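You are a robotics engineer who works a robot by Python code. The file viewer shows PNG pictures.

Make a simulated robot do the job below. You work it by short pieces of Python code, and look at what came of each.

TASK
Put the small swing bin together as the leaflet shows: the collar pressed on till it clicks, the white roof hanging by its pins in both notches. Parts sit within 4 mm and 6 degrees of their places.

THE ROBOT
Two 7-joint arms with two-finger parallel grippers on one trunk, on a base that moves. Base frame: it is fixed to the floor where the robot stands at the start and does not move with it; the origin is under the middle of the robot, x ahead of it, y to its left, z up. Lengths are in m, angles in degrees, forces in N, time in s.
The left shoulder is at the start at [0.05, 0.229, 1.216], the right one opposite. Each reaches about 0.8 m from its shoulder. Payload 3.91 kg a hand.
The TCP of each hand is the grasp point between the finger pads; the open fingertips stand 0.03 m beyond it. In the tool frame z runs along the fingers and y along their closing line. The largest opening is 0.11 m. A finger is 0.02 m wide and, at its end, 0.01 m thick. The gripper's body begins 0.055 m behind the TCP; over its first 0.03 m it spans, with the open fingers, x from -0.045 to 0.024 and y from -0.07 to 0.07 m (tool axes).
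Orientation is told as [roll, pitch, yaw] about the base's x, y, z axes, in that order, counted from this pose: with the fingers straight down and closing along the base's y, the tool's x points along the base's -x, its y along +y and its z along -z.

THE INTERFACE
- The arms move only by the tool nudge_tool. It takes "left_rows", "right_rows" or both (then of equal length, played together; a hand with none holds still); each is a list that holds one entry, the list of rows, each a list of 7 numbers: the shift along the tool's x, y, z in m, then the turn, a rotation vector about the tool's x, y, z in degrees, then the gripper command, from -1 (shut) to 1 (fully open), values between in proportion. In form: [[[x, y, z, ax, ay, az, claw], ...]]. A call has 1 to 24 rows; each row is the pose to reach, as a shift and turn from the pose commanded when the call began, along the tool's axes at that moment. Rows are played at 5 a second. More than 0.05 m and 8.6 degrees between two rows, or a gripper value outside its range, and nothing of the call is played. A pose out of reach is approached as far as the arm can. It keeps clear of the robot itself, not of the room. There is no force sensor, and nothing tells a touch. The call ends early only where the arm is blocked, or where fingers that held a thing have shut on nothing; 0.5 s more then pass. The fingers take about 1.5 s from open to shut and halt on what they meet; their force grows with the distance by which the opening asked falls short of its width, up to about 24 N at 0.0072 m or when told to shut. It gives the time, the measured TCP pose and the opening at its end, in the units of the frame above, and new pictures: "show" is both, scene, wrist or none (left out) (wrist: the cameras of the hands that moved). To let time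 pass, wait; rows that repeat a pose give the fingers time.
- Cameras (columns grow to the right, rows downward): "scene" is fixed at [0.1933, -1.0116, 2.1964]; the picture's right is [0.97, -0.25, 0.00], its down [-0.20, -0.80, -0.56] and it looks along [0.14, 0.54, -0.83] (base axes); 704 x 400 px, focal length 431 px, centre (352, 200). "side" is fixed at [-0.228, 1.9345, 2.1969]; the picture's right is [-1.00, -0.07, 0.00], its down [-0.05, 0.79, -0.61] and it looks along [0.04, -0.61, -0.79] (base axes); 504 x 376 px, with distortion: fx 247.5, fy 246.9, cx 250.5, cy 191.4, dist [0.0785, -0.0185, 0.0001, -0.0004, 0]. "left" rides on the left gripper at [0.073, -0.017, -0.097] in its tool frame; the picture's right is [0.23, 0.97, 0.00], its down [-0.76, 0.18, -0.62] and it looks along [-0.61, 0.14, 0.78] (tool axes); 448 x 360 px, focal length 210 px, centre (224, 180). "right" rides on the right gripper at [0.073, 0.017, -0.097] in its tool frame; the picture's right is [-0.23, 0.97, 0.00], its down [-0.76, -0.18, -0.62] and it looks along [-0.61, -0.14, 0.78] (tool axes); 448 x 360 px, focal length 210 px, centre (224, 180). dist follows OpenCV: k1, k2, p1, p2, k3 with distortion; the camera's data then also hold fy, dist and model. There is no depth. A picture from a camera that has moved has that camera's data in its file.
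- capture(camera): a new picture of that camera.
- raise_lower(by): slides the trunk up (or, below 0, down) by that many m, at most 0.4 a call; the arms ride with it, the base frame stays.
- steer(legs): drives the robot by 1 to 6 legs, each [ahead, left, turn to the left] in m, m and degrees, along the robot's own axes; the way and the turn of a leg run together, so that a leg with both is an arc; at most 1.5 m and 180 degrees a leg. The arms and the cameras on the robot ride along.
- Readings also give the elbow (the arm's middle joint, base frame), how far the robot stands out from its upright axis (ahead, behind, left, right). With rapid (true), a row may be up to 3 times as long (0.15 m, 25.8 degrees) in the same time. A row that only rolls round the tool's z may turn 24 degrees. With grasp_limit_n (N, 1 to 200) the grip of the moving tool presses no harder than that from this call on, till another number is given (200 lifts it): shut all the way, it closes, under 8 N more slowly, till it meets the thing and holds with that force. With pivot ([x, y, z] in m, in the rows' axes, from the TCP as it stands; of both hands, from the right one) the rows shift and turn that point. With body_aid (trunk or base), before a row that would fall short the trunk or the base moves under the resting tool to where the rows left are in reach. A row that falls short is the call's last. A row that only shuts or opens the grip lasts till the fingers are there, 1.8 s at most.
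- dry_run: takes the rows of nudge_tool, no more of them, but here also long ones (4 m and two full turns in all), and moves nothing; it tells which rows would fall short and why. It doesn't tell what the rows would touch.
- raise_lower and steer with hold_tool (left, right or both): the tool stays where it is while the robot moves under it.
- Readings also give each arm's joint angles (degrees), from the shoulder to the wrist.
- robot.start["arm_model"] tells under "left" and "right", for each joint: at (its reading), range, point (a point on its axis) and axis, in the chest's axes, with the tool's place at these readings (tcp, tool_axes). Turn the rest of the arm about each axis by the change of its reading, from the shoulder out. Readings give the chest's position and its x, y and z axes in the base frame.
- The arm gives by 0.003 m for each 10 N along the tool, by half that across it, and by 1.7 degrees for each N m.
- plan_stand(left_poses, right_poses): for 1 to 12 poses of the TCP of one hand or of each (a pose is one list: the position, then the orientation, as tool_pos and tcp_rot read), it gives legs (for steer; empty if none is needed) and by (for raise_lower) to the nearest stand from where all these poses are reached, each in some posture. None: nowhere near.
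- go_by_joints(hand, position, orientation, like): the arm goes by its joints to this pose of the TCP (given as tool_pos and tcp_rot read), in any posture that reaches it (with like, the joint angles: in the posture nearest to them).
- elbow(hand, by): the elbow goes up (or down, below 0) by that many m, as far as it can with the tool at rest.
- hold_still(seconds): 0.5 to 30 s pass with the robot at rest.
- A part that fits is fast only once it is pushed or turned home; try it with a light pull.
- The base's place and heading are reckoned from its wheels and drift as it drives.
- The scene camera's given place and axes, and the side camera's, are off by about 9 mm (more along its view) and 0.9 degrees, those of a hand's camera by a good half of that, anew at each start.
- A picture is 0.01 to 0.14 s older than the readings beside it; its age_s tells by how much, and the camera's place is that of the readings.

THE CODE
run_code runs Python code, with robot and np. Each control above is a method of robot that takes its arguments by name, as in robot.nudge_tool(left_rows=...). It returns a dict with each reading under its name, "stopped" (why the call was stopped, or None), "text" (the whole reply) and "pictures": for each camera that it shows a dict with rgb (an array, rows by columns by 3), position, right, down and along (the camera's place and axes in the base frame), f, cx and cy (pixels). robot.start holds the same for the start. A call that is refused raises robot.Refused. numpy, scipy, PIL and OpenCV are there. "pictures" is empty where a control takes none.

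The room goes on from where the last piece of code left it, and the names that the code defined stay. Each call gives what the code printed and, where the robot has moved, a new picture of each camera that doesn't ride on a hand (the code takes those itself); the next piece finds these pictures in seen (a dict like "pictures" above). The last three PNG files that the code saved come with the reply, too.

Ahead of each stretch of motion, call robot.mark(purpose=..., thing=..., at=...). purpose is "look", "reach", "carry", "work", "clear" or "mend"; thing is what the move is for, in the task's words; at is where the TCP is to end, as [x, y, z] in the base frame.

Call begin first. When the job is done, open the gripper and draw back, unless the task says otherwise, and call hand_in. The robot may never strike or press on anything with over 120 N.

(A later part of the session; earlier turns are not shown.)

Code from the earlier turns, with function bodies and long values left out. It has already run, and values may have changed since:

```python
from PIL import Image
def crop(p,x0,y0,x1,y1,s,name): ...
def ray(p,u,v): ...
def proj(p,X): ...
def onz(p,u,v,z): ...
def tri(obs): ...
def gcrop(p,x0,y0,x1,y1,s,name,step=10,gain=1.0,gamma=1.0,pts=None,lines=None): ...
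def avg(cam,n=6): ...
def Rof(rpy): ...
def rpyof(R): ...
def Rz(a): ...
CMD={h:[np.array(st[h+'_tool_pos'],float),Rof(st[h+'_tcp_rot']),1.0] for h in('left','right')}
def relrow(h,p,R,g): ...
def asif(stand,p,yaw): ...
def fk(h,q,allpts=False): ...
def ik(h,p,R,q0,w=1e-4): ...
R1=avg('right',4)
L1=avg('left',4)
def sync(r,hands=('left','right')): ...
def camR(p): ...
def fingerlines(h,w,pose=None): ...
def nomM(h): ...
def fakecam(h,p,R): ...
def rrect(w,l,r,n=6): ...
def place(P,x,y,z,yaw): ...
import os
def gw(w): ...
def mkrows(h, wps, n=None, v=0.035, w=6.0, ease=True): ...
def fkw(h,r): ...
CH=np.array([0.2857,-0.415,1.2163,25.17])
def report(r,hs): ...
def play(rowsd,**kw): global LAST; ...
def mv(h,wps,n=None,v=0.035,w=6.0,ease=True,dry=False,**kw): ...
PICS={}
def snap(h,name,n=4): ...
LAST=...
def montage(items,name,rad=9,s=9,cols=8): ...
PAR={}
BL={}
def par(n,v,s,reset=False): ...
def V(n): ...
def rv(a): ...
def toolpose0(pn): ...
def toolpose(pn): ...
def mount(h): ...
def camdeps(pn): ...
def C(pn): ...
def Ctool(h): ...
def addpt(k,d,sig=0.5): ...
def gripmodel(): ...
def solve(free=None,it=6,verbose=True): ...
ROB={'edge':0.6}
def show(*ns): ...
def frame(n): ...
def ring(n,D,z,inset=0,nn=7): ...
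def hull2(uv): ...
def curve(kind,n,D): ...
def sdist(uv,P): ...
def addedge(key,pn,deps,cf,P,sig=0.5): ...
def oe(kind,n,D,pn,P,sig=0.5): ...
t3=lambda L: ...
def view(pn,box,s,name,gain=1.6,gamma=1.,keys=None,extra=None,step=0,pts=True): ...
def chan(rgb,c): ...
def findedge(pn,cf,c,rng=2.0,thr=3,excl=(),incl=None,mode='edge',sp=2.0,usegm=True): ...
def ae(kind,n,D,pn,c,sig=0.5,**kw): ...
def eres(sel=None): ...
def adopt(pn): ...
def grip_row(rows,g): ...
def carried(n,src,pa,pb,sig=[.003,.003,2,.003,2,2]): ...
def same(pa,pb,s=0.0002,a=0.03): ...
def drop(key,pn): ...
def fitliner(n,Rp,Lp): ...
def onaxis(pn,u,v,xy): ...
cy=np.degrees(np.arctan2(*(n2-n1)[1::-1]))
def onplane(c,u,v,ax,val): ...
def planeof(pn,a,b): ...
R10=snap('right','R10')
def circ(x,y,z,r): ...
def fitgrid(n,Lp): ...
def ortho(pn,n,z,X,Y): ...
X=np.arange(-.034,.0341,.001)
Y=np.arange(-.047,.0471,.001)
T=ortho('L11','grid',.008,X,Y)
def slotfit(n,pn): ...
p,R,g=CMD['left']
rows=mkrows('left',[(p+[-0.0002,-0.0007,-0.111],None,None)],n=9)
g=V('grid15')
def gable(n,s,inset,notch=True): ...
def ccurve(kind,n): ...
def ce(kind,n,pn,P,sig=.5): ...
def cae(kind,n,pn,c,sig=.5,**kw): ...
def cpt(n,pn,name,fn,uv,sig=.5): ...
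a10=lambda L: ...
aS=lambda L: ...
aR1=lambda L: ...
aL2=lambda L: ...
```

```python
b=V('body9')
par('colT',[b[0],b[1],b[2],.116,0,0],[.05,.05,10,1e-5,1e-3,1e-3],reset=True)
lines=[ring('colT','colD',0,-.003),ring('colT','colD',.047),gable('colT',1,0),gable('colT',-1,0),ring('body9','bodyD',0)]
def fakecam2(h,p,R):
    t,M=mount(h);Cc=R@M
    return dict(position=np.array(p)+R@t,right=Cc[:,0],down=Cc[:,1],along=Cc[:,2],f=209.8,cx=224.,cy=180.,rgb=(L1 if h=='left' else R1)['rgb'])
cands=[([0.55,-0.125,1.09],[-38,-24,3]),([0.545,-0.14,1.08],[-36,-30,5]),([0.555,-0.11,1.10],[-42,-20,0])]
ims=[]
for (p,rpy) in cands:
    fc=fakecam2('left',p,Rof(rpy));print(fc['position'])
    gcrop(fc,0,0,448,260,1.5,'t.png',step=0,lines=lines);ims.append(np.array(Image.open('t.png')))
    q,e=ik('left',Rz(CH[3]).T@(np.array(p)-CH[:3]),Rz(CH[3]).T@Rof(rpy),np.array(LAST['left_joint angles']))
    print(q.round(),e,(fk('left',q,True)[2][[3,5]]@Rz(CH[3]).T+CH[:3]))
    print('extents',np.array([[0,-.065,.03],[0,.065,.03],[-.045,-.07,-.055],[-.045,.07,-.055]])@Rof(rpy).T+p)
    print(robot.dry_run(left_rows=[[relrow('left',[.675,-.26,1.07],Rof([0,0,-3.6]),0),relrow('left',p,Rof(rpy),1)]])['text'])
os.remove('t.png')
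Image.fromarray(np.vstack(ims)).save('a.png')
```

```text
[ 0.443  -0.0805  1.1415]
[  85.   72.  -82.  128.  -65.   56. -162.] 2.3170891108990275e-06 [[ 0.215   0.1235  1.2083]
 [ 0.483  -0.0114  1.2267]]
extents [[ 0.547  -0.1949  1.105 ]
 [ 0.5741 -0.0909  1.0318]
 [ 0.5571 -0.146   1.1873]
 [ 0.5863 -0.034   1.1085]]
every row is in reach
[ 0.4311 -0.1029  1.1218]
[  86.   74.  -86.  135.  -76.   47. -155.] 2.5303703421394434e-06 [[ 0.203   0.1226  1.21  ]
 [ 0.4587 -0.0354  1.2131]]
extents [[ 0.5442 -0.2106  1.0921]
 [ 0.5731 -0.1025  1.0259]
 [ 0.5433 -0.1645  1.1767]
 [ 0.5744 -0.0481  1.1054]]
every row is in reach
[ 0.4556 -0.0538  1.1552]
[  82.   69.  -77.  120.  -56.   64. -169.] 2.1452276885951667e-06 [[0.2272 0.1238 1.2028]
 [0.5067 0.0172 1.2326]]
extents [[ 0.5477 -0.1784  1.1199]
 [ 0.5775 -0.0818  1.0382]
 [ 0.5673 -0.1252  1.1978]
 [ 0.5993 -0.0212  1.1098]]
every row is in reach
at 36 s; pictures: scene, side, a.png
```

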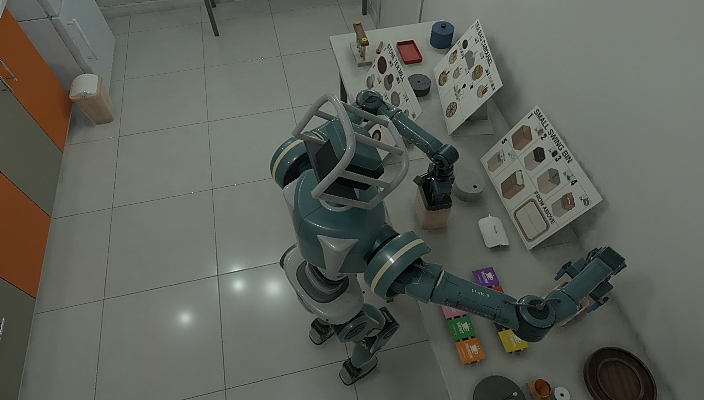

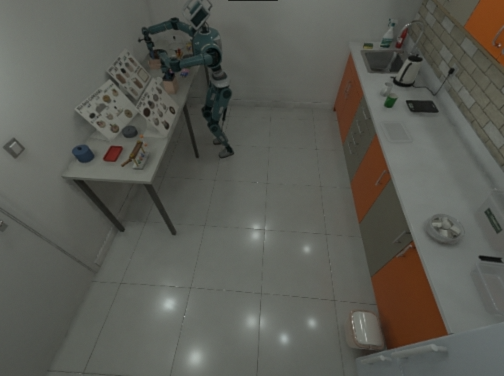

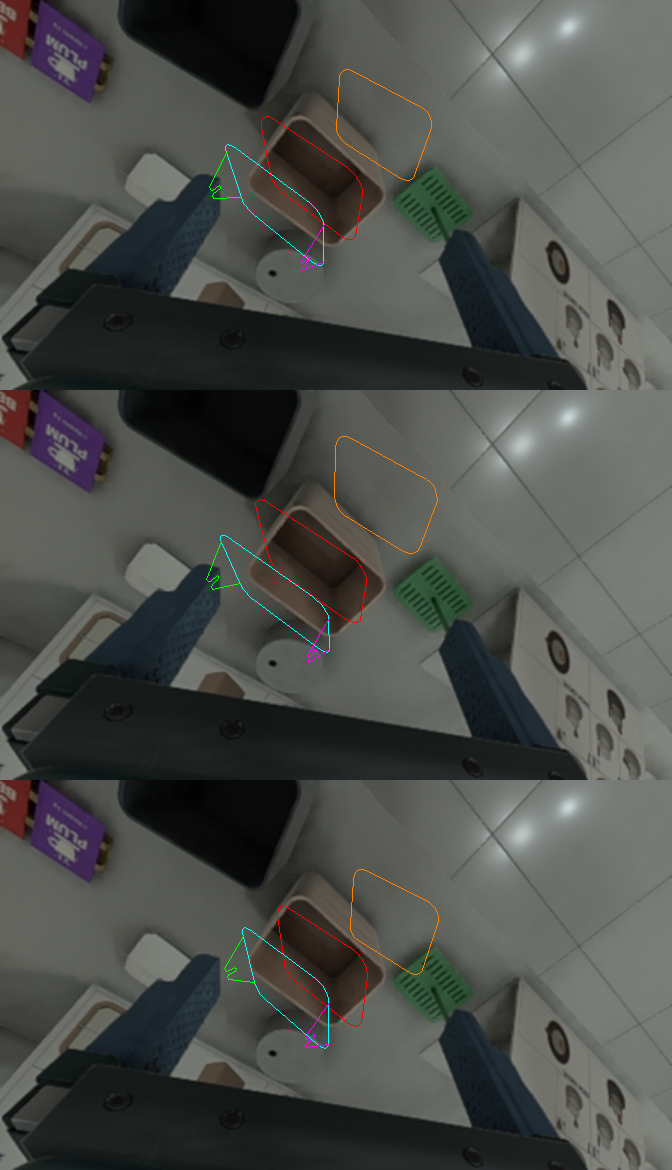

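```python
R15=snap('right','R15',3)
d=np.abs(R15['rgb'][:190,140:290]-R10['rgb'][:190,140:290]).mean();print('collar picture change',d)
LW=([0.558,-0.113,1.10],[-45,-22,4])
print(proj(fakecam2('left',LW[0],Rof(LW[1])),np.vstack([gable('colT',1,0)[5],gable('colT',-1,0)[5]])))
assert d<3
adopt('R10');adopt('L15')
c=V('col');p=CMD['left'][0]
lr=mkrows('left',[([p[0],p[1],1.03],None,gw(.04)),([p[0]-.002,p[1]+.003,1.062],[-1,0,-3.3],gw(.045)),([0.62,-0.19,1.10],[-20,-10,0],gw(.08)),(LW[0],LW[1],1)],v=0.03,w=6.5)
rr=mkrows('right',[([c[0],c[1],0.965],[0,0,c[2]-90],1),([c[0],c[1],0.9095],[0,0,c[2]-90],1)],n=len(lr))
t=robot.dry_run(right_rows=[rr.tolist()],left_rows=[lr.tolist()])['text'];print(len(lr),t)
assert 'every row' in t
robot.mark(purpose='reach',thing='collar',at=[float(c[0]),float(c[1]),0.9095])
r=play({'right':rr,'left':lr})
R16=snap('right','R16');L16=snap('left','L16')
def collines(n): return [ring(n,'colD',V('colD')[3]),ring(n,'colD',V('colE')[1],V('colD')[4]),gable(n,-1,0),gable(n,1,1),ring(n,'colD',0,-V('colE')[0])]
view('R16',(0,0,448,260),3,'a.png',extra=collines('col'))
view('L16',(0,0,448,260),3,'b.png',gain=1.3,extra=[ring('liner9','linerD',V('linerD')[3]),ring('body9','bodyD',V('bodyD')[3]),ring('body9','bodyD',0)])
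```

```text
collar picture change 1.3225350877192983
[[214.1213 162.3659]
 [162.2043 113.5983]]
adopt right [ 0.9562 -0.6906  0.9952] [   0.14   -0.19 -161.  ] diff [-0.0017 -0.0006  0.0002]
adopt left [ 0.6754 -0.2588  0.9967] [ 0.27  0.22 -3.46] diff [ 0.0005  0.0017 -0.0013]
11 every row is in reach
t 38.9 stopped None trunk [-0.436, 0.067] base [0.2854, -0.4142, 25.1]
right cmd [ 0.9598 -0.6911  0.9095] [   0.      0.   -161.51] read [0.9606, -0.6908, 0.9111] [-0.3, 0.1, -161.6] fk [ 0.9599 -0.6902  0.9112] [  -0.21    0.05 -161.45] w 0.1101 q [85.6, 62.0, -107.7, 58.7, -80.0, 70.5, 1.9] elbow [0.6887, -0.7723, 1.1975]
left cmd [ 0.558 -0.113  1.1  ] [-45. -22.   4.] read [0.5591, -0.113, 1.0994] [-45.3, -22.3, 4.2] fk [ 0.5586 -0.1114  1.101 ] [-45.25 -22.23   4.09] w 0.1081 q [72.7, 70.5, -68.5, 120.9, -57.4, 61.2, -168.3] elbow [0.2195, 0.1223, 1.1863]
R16 cam-derived minus reading [-0.0007 -0.0005 -0.0008]
L16 cam-derived minus reading [-0.0009  0.0007  0.0004]
at 39 s; pictures: scene, side, a.png, b.png
```

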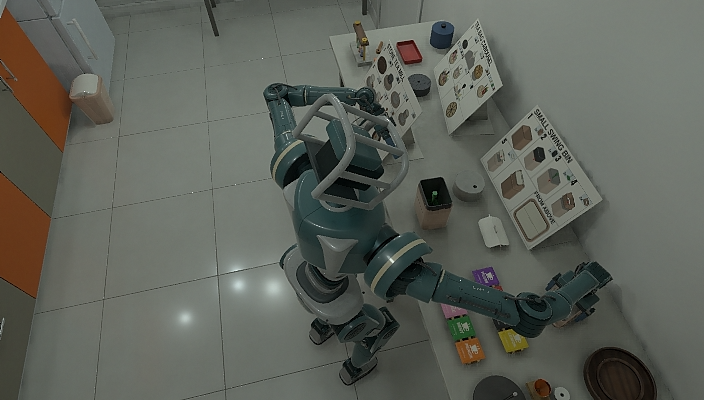

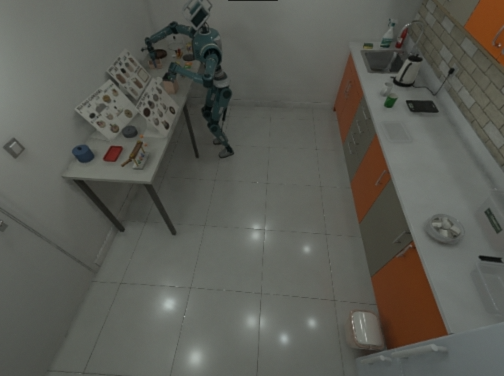

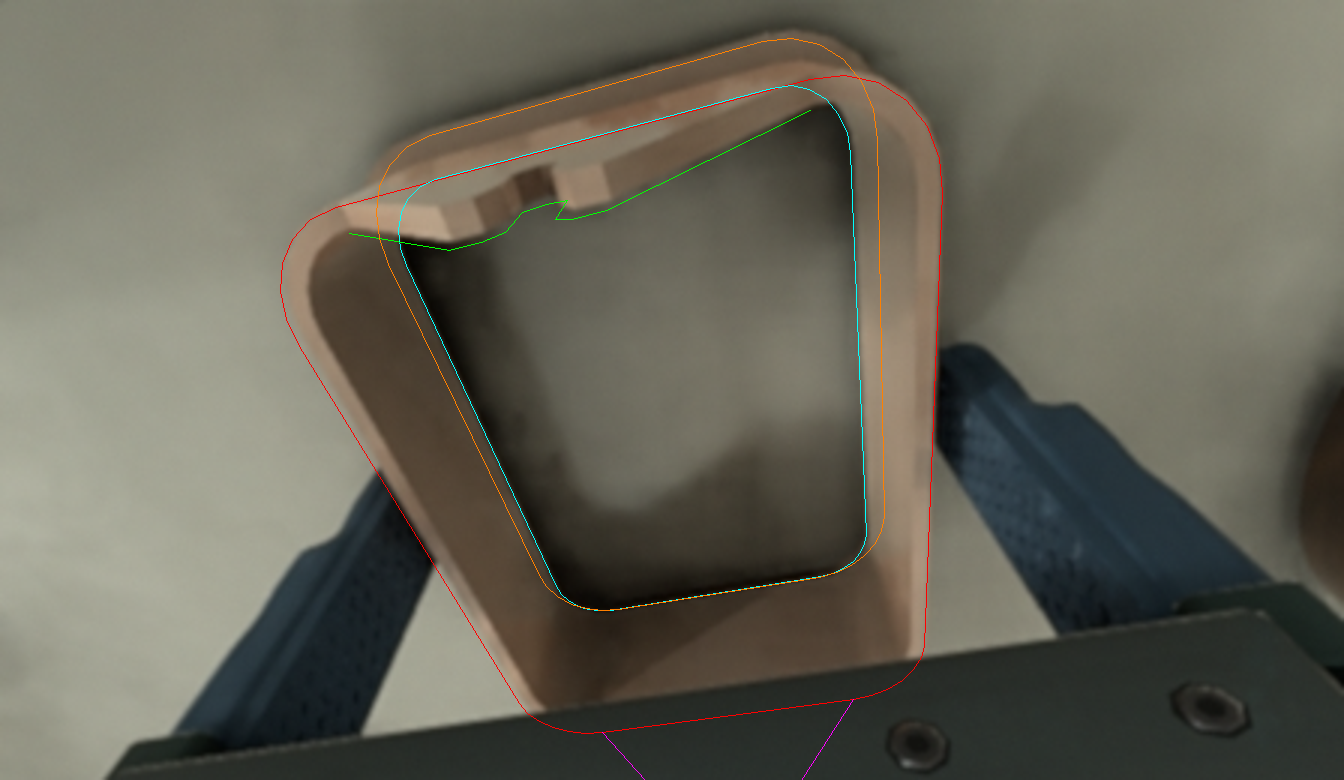

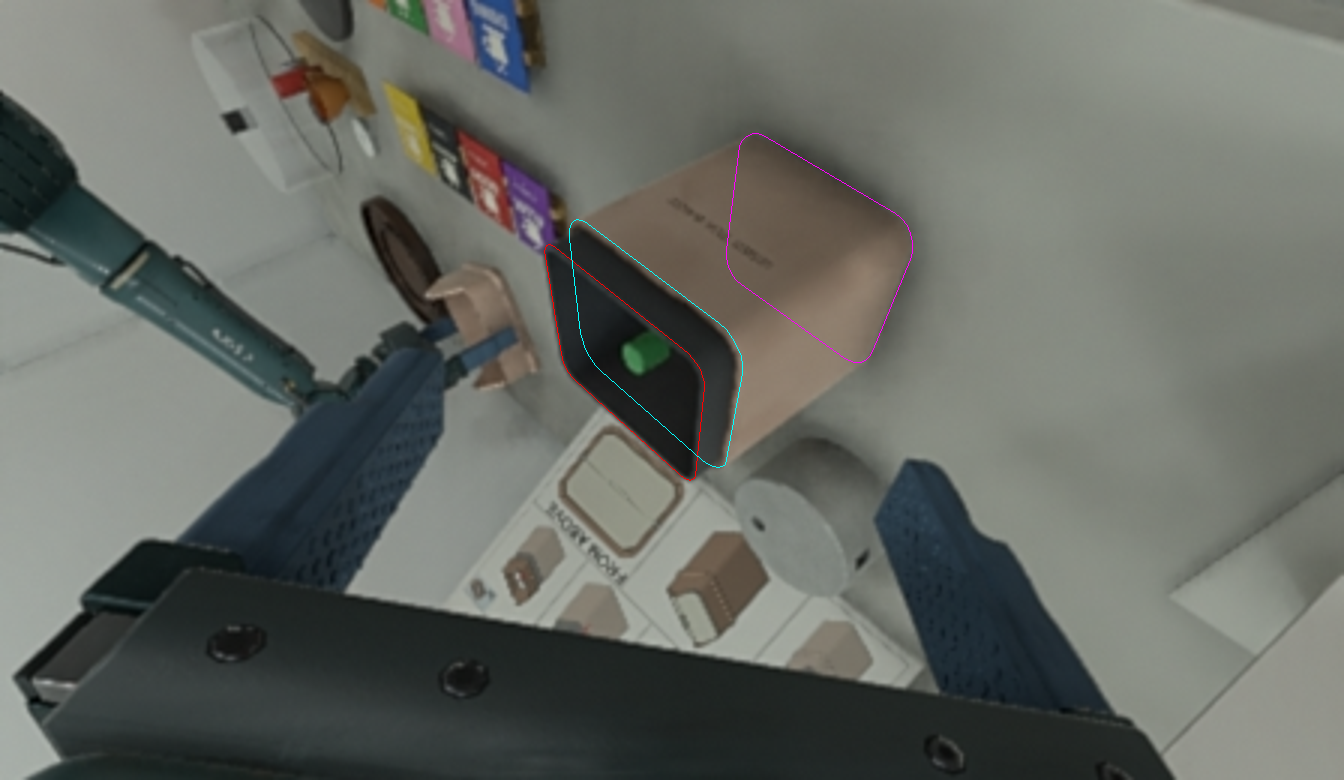

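```python
r=play({'right':np.array([[0,0,0,0,0,0,-1.]])})
R17=snap('right','R17',6);L17=snap('left','L17',6)
gcrop(R17,85,0,325,130,5.5,'a.png',gain=1.5)
gcrop(R17,110,125,330,245,6,'b.png',gain=1.5)
gcrop(L17,135,80,190,135,16,'c.png',gain=1.3,step=5)
```

```text
t 39.9 stopped None trunk [-0.436, 0.067] base [0.2854, -0.4142, 25.1]
right cmd [ 0.9598 -0.6911  0.9095] [   0.      0.   -161.51] read [0.9606, -0.6908, 0.9111] [-0.3, 0.1, -161.6] fk [ 0.9599 -0.6902  0.9112] [  -0.21    0.05 -161.45] w 0.0953 q [85.6, 62.0, -107.7, 58.7, -80.0, 70.5, 1.9] elbow [0.6887, -0.7723, 1.1975]
at 40 s; pictures: scene, side, a.png, b.png, c.png
```

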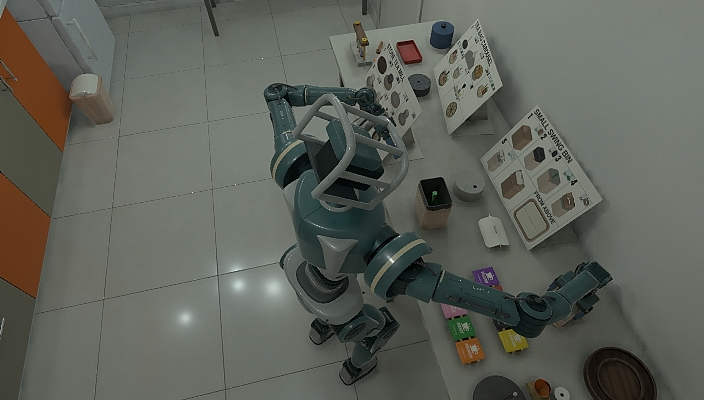

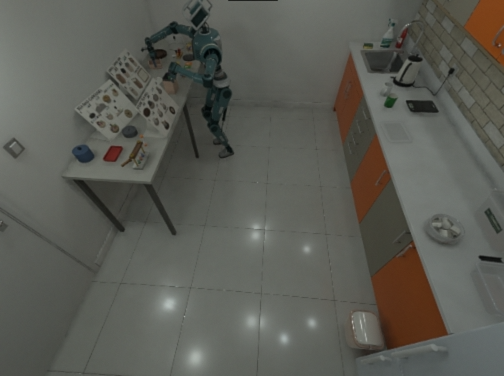

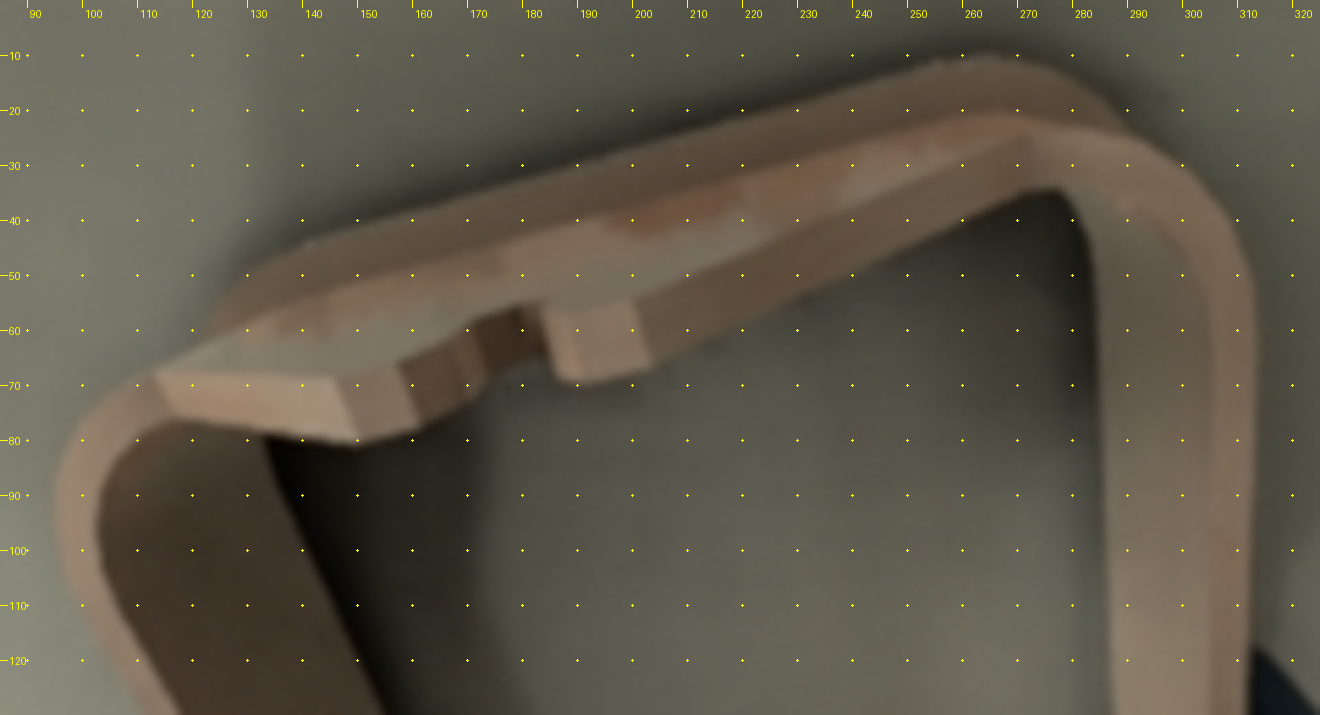

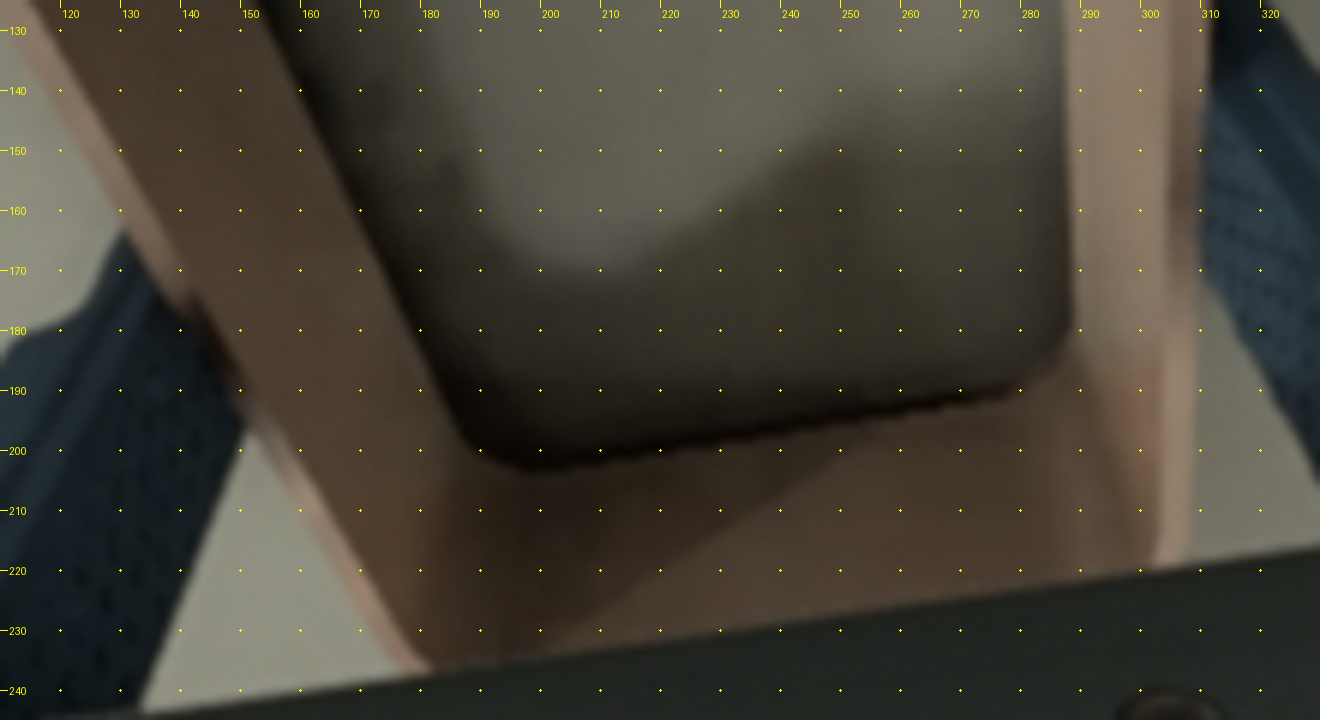

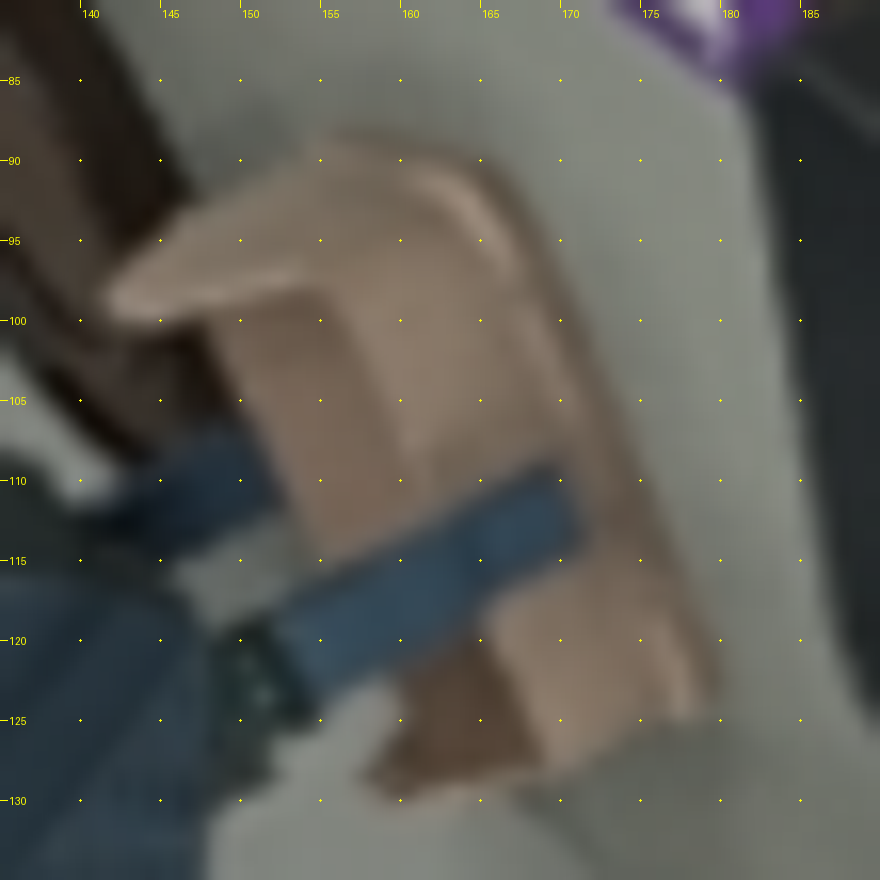

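```python
A_=lambda L:np.array(L,float)/5.5+[85,0];B_=lambda L:np.array(L,float)/6+[110,125]
par('col17',V('col'),[.01,.01,3,1e-5,1e-3,1e-3],reset=True)
BL[('same','col','col17')]=(['col','col17'],lambda:(V('col')[:3]-V('col17')[:3])/[.0003,.0005,.3])
CP={'out':np.vstack([A_([(53,500),(70,435),(110,390),(68,590),(130,705),(1080,128),(1150,146),(1210,197),(1250,270),(1257,350),(1252,600)]),B_([(60,125),(300,515),(400,672),(1207,160),(1195,400),(1190,520)])]),
'in':np.vstack([A_([(97,530),(115,460),(150,426),(110,590),(175,705),(1212,320),(1209,600)]),B_([(120,150),(300,460),(425,660),(1169,100),(1162,480)])]),
'ledge':np.vstack([A_([(266,455),(300,535),(380,705),(1092,250),(1103,450),(1112,680)]),B_([(350,190),(450,410),(490,457),(540,469),(750,436),(1000,396),(1066,100),(1073,290)])]),
'skirt':A_([(310,243),(450,203),(600,159),(800,101),(930,63),(990,55),(1060,72),(1110,112),(250,272),(215,315)]),
'g+i':A_([(190,419),(270,434),(350,446),(400,436),(600,380),(645,369),(750,321),(900,250),(1010,198)]),
'g+o':A_([(170,371),(250,374),(330,377),(390,364),(600,308),(660,291),(800,231),(950,166),(1010,140)])}
CT={'t1o':(lambda:(V('colE')[4],V('colD')[1]/2,V('colE')[3]),A_((636,300))),'t1i':(lambda:(V('colE')[4],V('colD')[1]/2-V('colD')[4],V('colE')[3]),A_((652,367))),
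    't2o':(lambda:(-V('colE')[4],V('colD')[1]/2,V('colE')[3]),A_((334,378))),'t2i':(lambda:(-V('colE')[4],V('colD')[1]/2-V('colD')[4],V('colE')[3]),A_((358,446))),
    'b2o':(lambda:(-V('colE')[5],V('colD')[1]/2,V('colD')[3]),A_((155,369))),'b2i':(lambda:(-V('colE')[5],V('colD')[1]/2-V('colD')[4],V('colD')[3]),A_((174,417)))}
def colobs(n,pn,skip=()):
    for k,P in CP.items():
        if k not in skip: ce(k,n,pn,P,.7)
    for k,(fn,uv) in CT.items(): cpt(n,pn,k,fn,uv,.7)
colobs('col17','R17');same('R16','R17');same('L16','L17')
addpt('hole',{'L17':(253,174.7)});addpt('leafBL',{'L17':(309,222)});addpt('yel--',{'L17':(127.3,27)});addpt('purp-+',{'L17':(183,64)},1)
for it in range(2):
    ae('hull','body9','bodyD','L17','tan',rng=2,incl=[(192,30,320,74),(246,30,320,160)],sig=1)
    ae('in','body9','bodyD','L17','dark',rng=1.5,thr=8,excl=[(180,80,200,130)])
    ae('out','liner9','linerD','L17','dark',rng=1.5,thr=12);ae('in','liner9','linerD','L17','dark',rng=1.5,thr=2,incl=[(190,85,215,105),(226,115,240,155)])
    solve(it=3)
show('m_left','m_right','zt','col','col17','colD','colE','body9','bodyD','liner9','linerD','p_R10','p_R17','p_L17');eres(['R17','L17','R10'])
pt,Rt=toolpose('R17');print(pt,rpyof(Rt),'collar in tool',Rt.T@(frame('col17')[0]-pt))
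view('R17',(85,0,325,245),4,'a.png');view('L17',(170,30,320,170),7,'b.png')
```

```text
L17 cam-derived minus reading [-0.0002  0.0015 -0.001 ]
R17 cam-derived minus reading [-0.0007 -0.0005 -0.0008]
rms 0.25850888420745366 6501
rms 0.2585171018177094 6505
m_left [ 0.0016  0.0013 -0.0046  1.1083 -0.4965  0.1124] +- [0.0003 0.0002 0.0006 0.0498 0.0564 0.0582]
m_right [-0.0041 -0.0011  0.0062 -0.0732 -0.4803 -0.3892] +- [0.0003 0.0002 0.0006 0.0476 0.0657 0.0599]
zt [0.862] +- [0.0006]
col [  0.9601  -0.6912 -71.4917   0.      -0.      -0.    ] +- [0.0005 0.0005 0.165  0.     0.001  0.001 ]
col17 [  0.9602  -0.6912 -71.5222  -0.       0.       0.    ] +- [0.0005 0.0005 0.1247 0.     0.001  0.001 ]
colD [0.0947 0.1227 0.0161 0.046  0.0031] +- [0.0005 0.0006 0.0003 0.0008 0.0001]
colE [0.0035 0.0066 0.0084 0.0755 0.0079 0.0315 0.0641] +- [0.0002 0.001  0.0018 0.0008 0.0001 0.0003 0.0011]
body9 [ 0.675  -0.2594 -3.6595] +- [0.0003 0.0003 0.1346]
bodyD [0.0955 0.1236 0.0168 0.1223 0.0024] +- [0.0002 0.0003 0.0003 0.0003 0.0001]
liner9 [ 0.6736 -0.2584 -3.4952  0.0044  0.0222  0.3444] +- [0.0005 0.0004 0.0977 0.0003 0.1393 0.1777]
linerD [0.0861 0.114  0.0111 0.1373 0.0022] +- [0.0002 0.0002 0.0001 0.0003 0.    ]
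p_R10 [ 0.0002  0.0001  0.0002  0.0258  0.0173 -0.0101] +- [0.0005 0.0005 0.0005 0.0921 0.0896 0.088 ]
p_R17 [-0.0002  0.      0.0002 -0.0128  0.0069  0.0021] +- [0.0005 0.0005 0.0005 0.0652 0.0671 0.0708]
p_L17 [-0.0007 -0.0003 -0.0003 -0.0085 -0.0354 -0.054 ] +- [0.0004 0.0004 0.0004 0.0607 0.064  0.0609]
('out', 'col') R10 15 med 0.12 mad 0.17
('in', 'col') R10 6 med 0.13 mad 0.23
('ledge', 'col') R10 9 med -0.15 mad 0.27
('skirt', 'col') R10 4 med 0.34 mad 0.34
('g-o', 'col') R10 8 med 0.22 mad 0.29
('g+i', 'col') R10 6 med 0.05 mad 0.09
('g+o', 'col') R10 5 med -0.11 mad 0.2
('out', 'col17') R17 17 med 0.15 mad 0.21
('in', 'col17') R17 12 med -0.36 mad 0.43
('ledge', 'col17') R17 14 med 0.08 mad 0.15
('skirt', 'col17') R17 10 med -0.03 mad 0.22
('g+i', 'col17') R17 9 med 0.0 mad 0.31
('g+o', 'col17') R17 9 med 0.09 mad 0.25
('hull', 'body9') L17 114 med 0.03 mad 0.19
('in', 'body9') L17 56 med 0.07 mad 0.21
('out', 'liner9') L17 72 med -0.16 mad 0.21
('in', 'liner9') L17 33 med -0.01 mad 0.12
[ 0.96   -0.691   0.9109] [  -0.2654    0.0445 -161.5527] collar in tool [0.     0.0005 0.0489]
at 40 s; pictures: a.png, b.png
```

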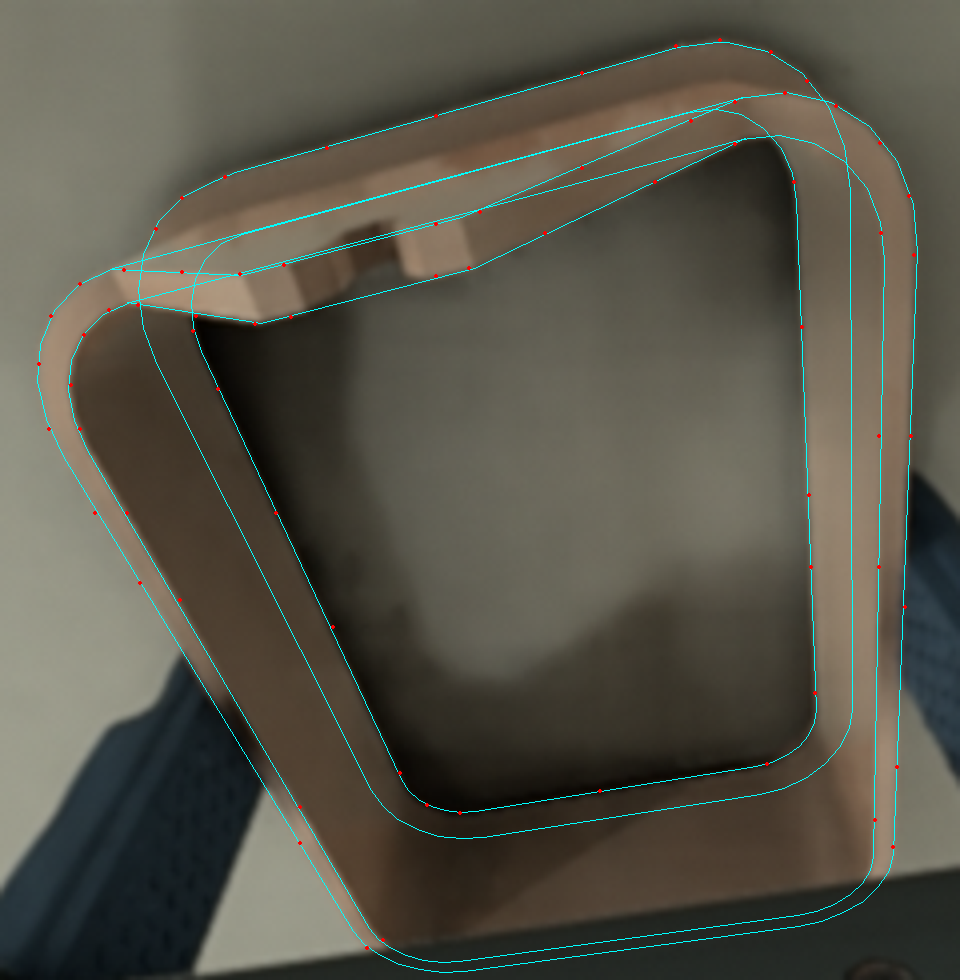

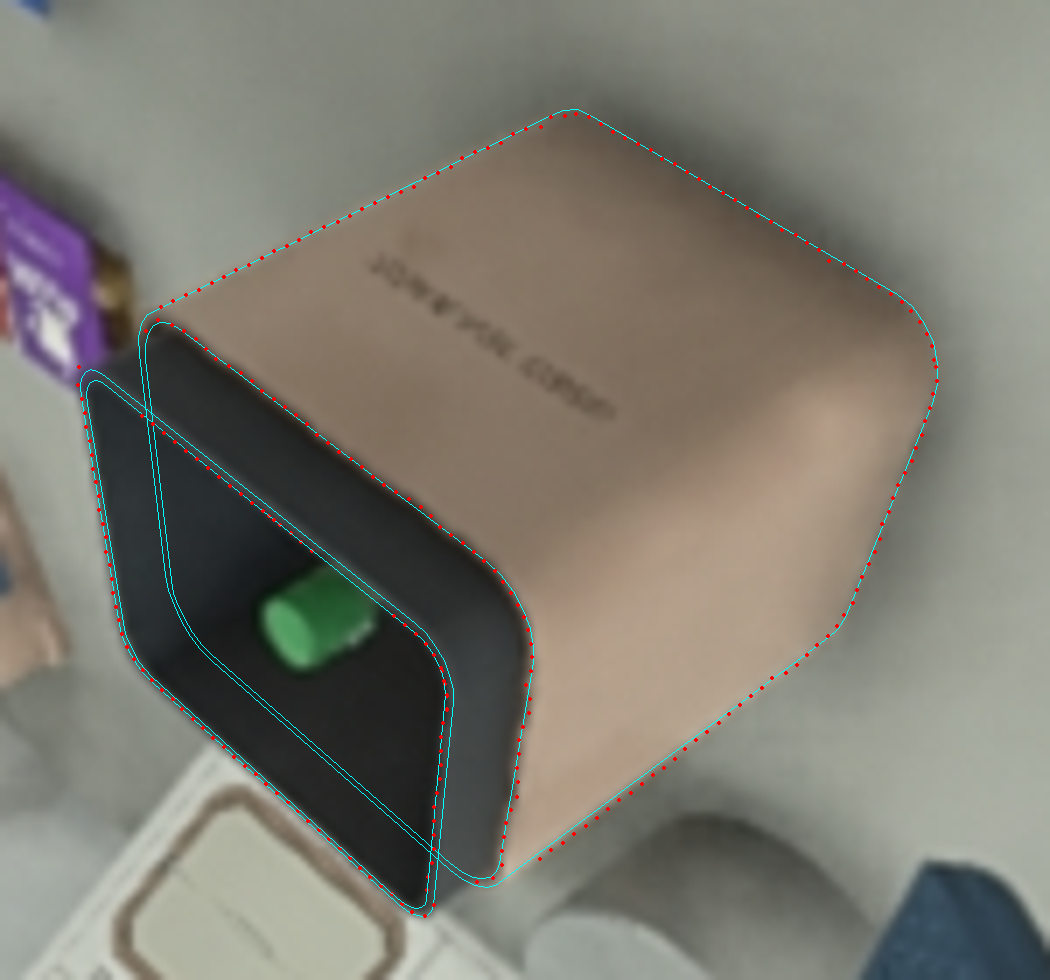

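```python
adopt('R17')
robot.mark(purpose='carry',thing='collar',at=[0.6746,-0.2592,1.057])
r=mv('right',[([0.955,-0.686,0.96],[-.27,0,-160],None),([0.86,-0.57,1.05],[-.27,0,-137],None),([0.73,-0.37,1.083],[-.27,0,-105],None),([0.678,-0.267,1.075],[-.27,0,-94.2],None),([0.6746,-0.2592,1.057],[-.27,0.04,-93.63],None)],v=0.035)
R18=snap('right','R18',6);L18=snap('left','L18',6)
carried('col18','col17','R17','R18')
ex=collines('col18')+[ring('liner9','linerD',V('linerD')[3],.0022)]
view('R18',(0,0,448,260),3,'a.png',extra=ex)
view('L18',(130,30,320,200),6,'b.png',gain=1.3,extra=ex)
```

```text
adopt right [ 0.96   -0.691   0.9109] [  -0.27    0.04 -161.55] diff [0.0002 0.0001 0.0014]
t 44.2 stopped None trunk [-0.436, 0.067] base [0.2854, -0.4142, 25.1]
right cmd [ 0.6746 -0.2592  1.057 ] [ -0.27   0.04 -93.63] read [0.676, -0.2573, 1.0542] [0.1, 0.3, -93.5] fk [ 0.6753 -0.2579  1.0539] [  0.05   0.14 -93.65] w 0.0953 q [100.8, 19.5, -97.6, 99.9, -80.7, 84.3, 18.1] elbow [0.7291, -0.5536, 1.2679]
R18 cam-derived minus reading [-0.0022 -0.0023 -0.0002]
predicted col18 [ 0.6754 -0.2583 -3.5372  0.1432  0.1514 -0.2965]
L18 cam-derived minus reading [-0.0001  0.0016 -0.001 ]
at 44 s; pictures: scene, side, a.png, b.png
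```

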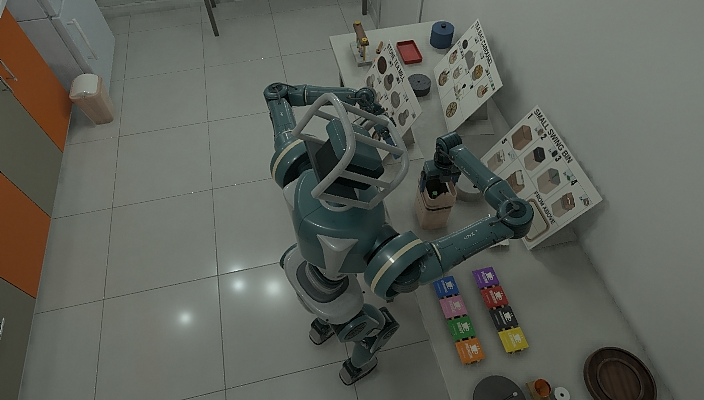

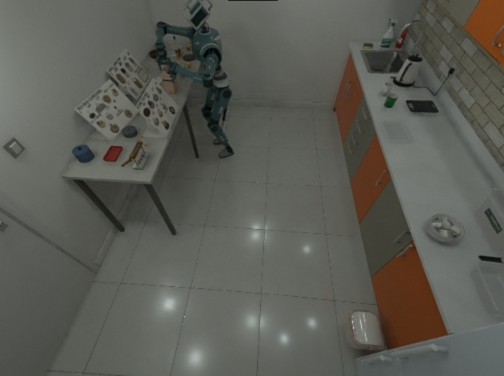

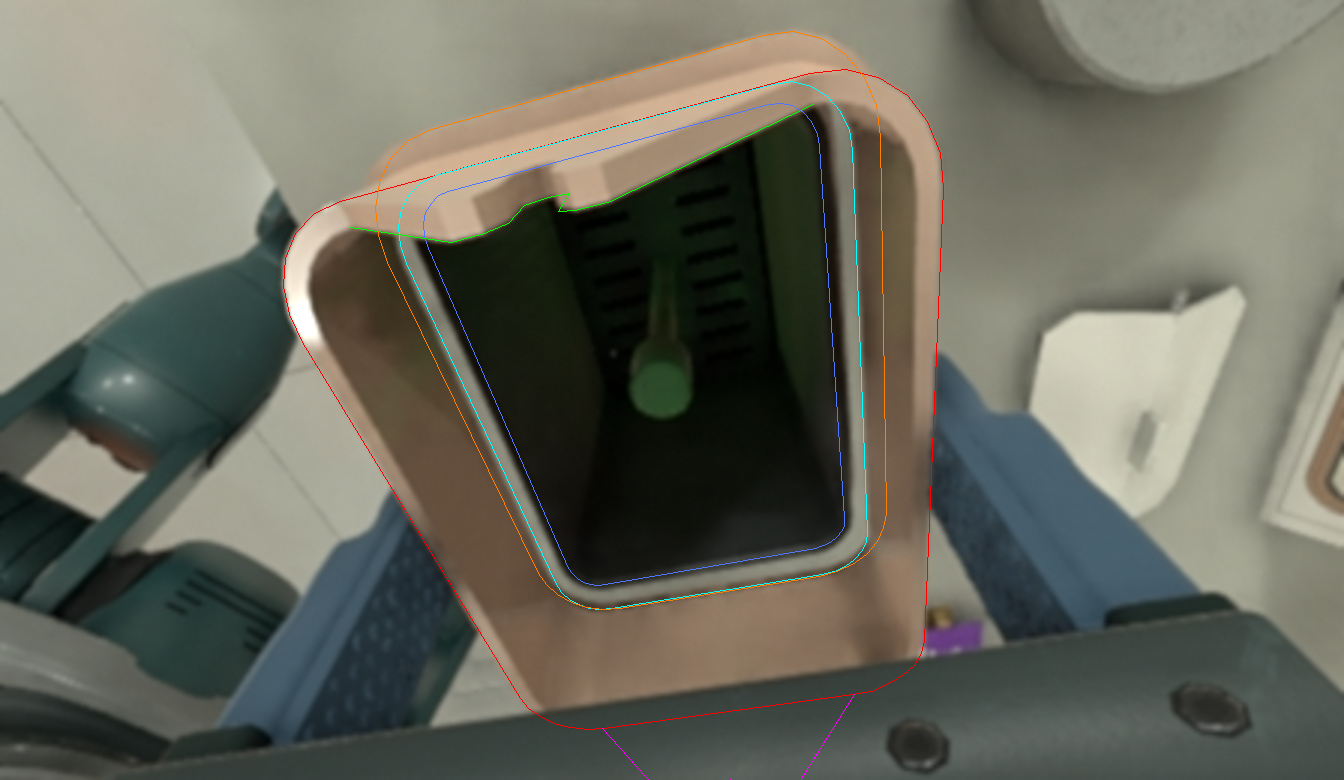

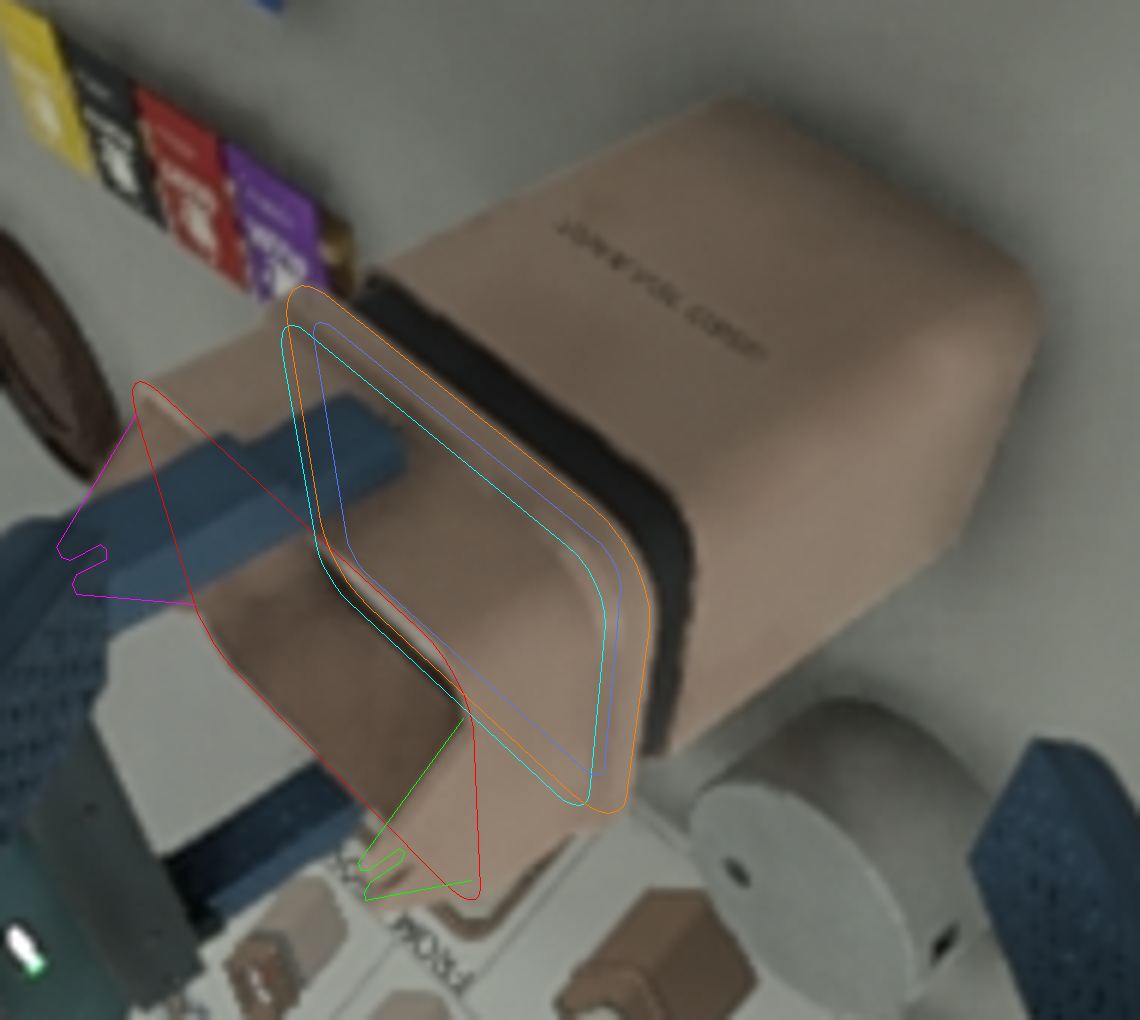

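```python
same('L17','L18')
def fitcol(n,Rp,Lp,ln='liner9',free=()):
    colobs(n,Rp,skip=('ledge',))
    for it in range(2):
        cae('out',n,Rp,'tan',rng=2,excl=[(112,0,282,70)],sig=1)
        cae('g+i',n,Rp,'dark',rng=2,thr=8,excl=[(0,0,138,200),(158,0,192,200),(268,0,400,200)])
        ae('in',ln,'linerD',Rp,'dark',rng=3 if it==0 else 2,thr=5,excl=[(0,0,268,84),(0,0,448,42)])
        cae('skirt',n,Lp,'lum',rng=2,thr=12)
        ae('in','body9','bodyD',Lp,'dark',rng=1.5,thr=10,excl=[(180,80,200,130),(180,118,238,170)])
        solve([n,'p_'+Rp,'p_'+Lp,*free],it=4)
    show(n,'body9',ln,'p_'+Rp,'p_'+Lp);print(toolpose(Rp)[0],rpyof(toolpose(Rp)[1]));eres([Rp,Lp])
    p,R=frame(ln);print('liner top',p+R@[0,0,V('linerD')[3]])
fitcol('col18','R18','L18')
view('R18',(85,0,325,245),4,'a.png');view('L18',(150,50,270,190),7,'b.png')
PAR['grid15']['v'][:]=[.6747,-.2583,-3.35,.0069,0,0]
PICS['tmp']=PICS['R18']
o1=ortho('R18','grid15',.008,X,Y);Image.fromarray(np.clip(np.hstack([T,o1])*140,0,255).astype(np.uint8)).resize((138*7,95*7),Image.BICUBIC).save('c.png');del PICS['tmp']
```

```text
rms 0.27704199768090604 453
rms 0.25760513805354374 472
col18 [ 0.6764 -0.2585 -3.6332  0.1407  0.1762 -0.3672] +- [0.0002 0.0003 0.1171 0.0002 0.1222 0.1701]
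body9 [ 0.675  -0.2594 -3.6595] +- [0.0003 0.0003 0.1346]
liner9 [ 0.6736 -0.2584 -3.4952  0.0044  0.0222  0.3444] +- [0.0005 0.0004 0.0977 0.0003 0.1393 0.1777]
p_R18 [ 0.001  -0.0002 -0.0025  0.0042 -0.0179 -0.0108] +- [0.0002 0.0003 0.0002 0.0882 0.0967 0.0898]
p_L18 [-0.0005 -0.0003 -0.0002 -0.0123 -0.0413 -0.0409] +- [0.0002 0.0002 0.0002 0.0276 0.0279 0.0277]
[ 0.6759 -0.2587  1.0516] [  0.0486   0.2013 -93.5778]
('out', 'col18') R18 149 med 0.12 mad 0.48
('in', 'col18') R18 12 med -0.31 mad 0.35
('skirt', 'col18') R18 10 med -0.02 mad 0.25
('g+i', 'col18') R18 51 med 0.0 mad 0.1
('g+o', 'col18') R18 9 med 0.02 mad 0.13
('in', 'liner9') R18 109 med 0.1 mad 0.11
('skirt', 'col18') L18 58 med 0.02 mad 0.12
('in', 'body9') L18 56 med 0.19 mad 0.29
liner top [ 0.6745 -0.2585  1.0036]
at 44 s; pictures: a.png, b.png, c.png
```

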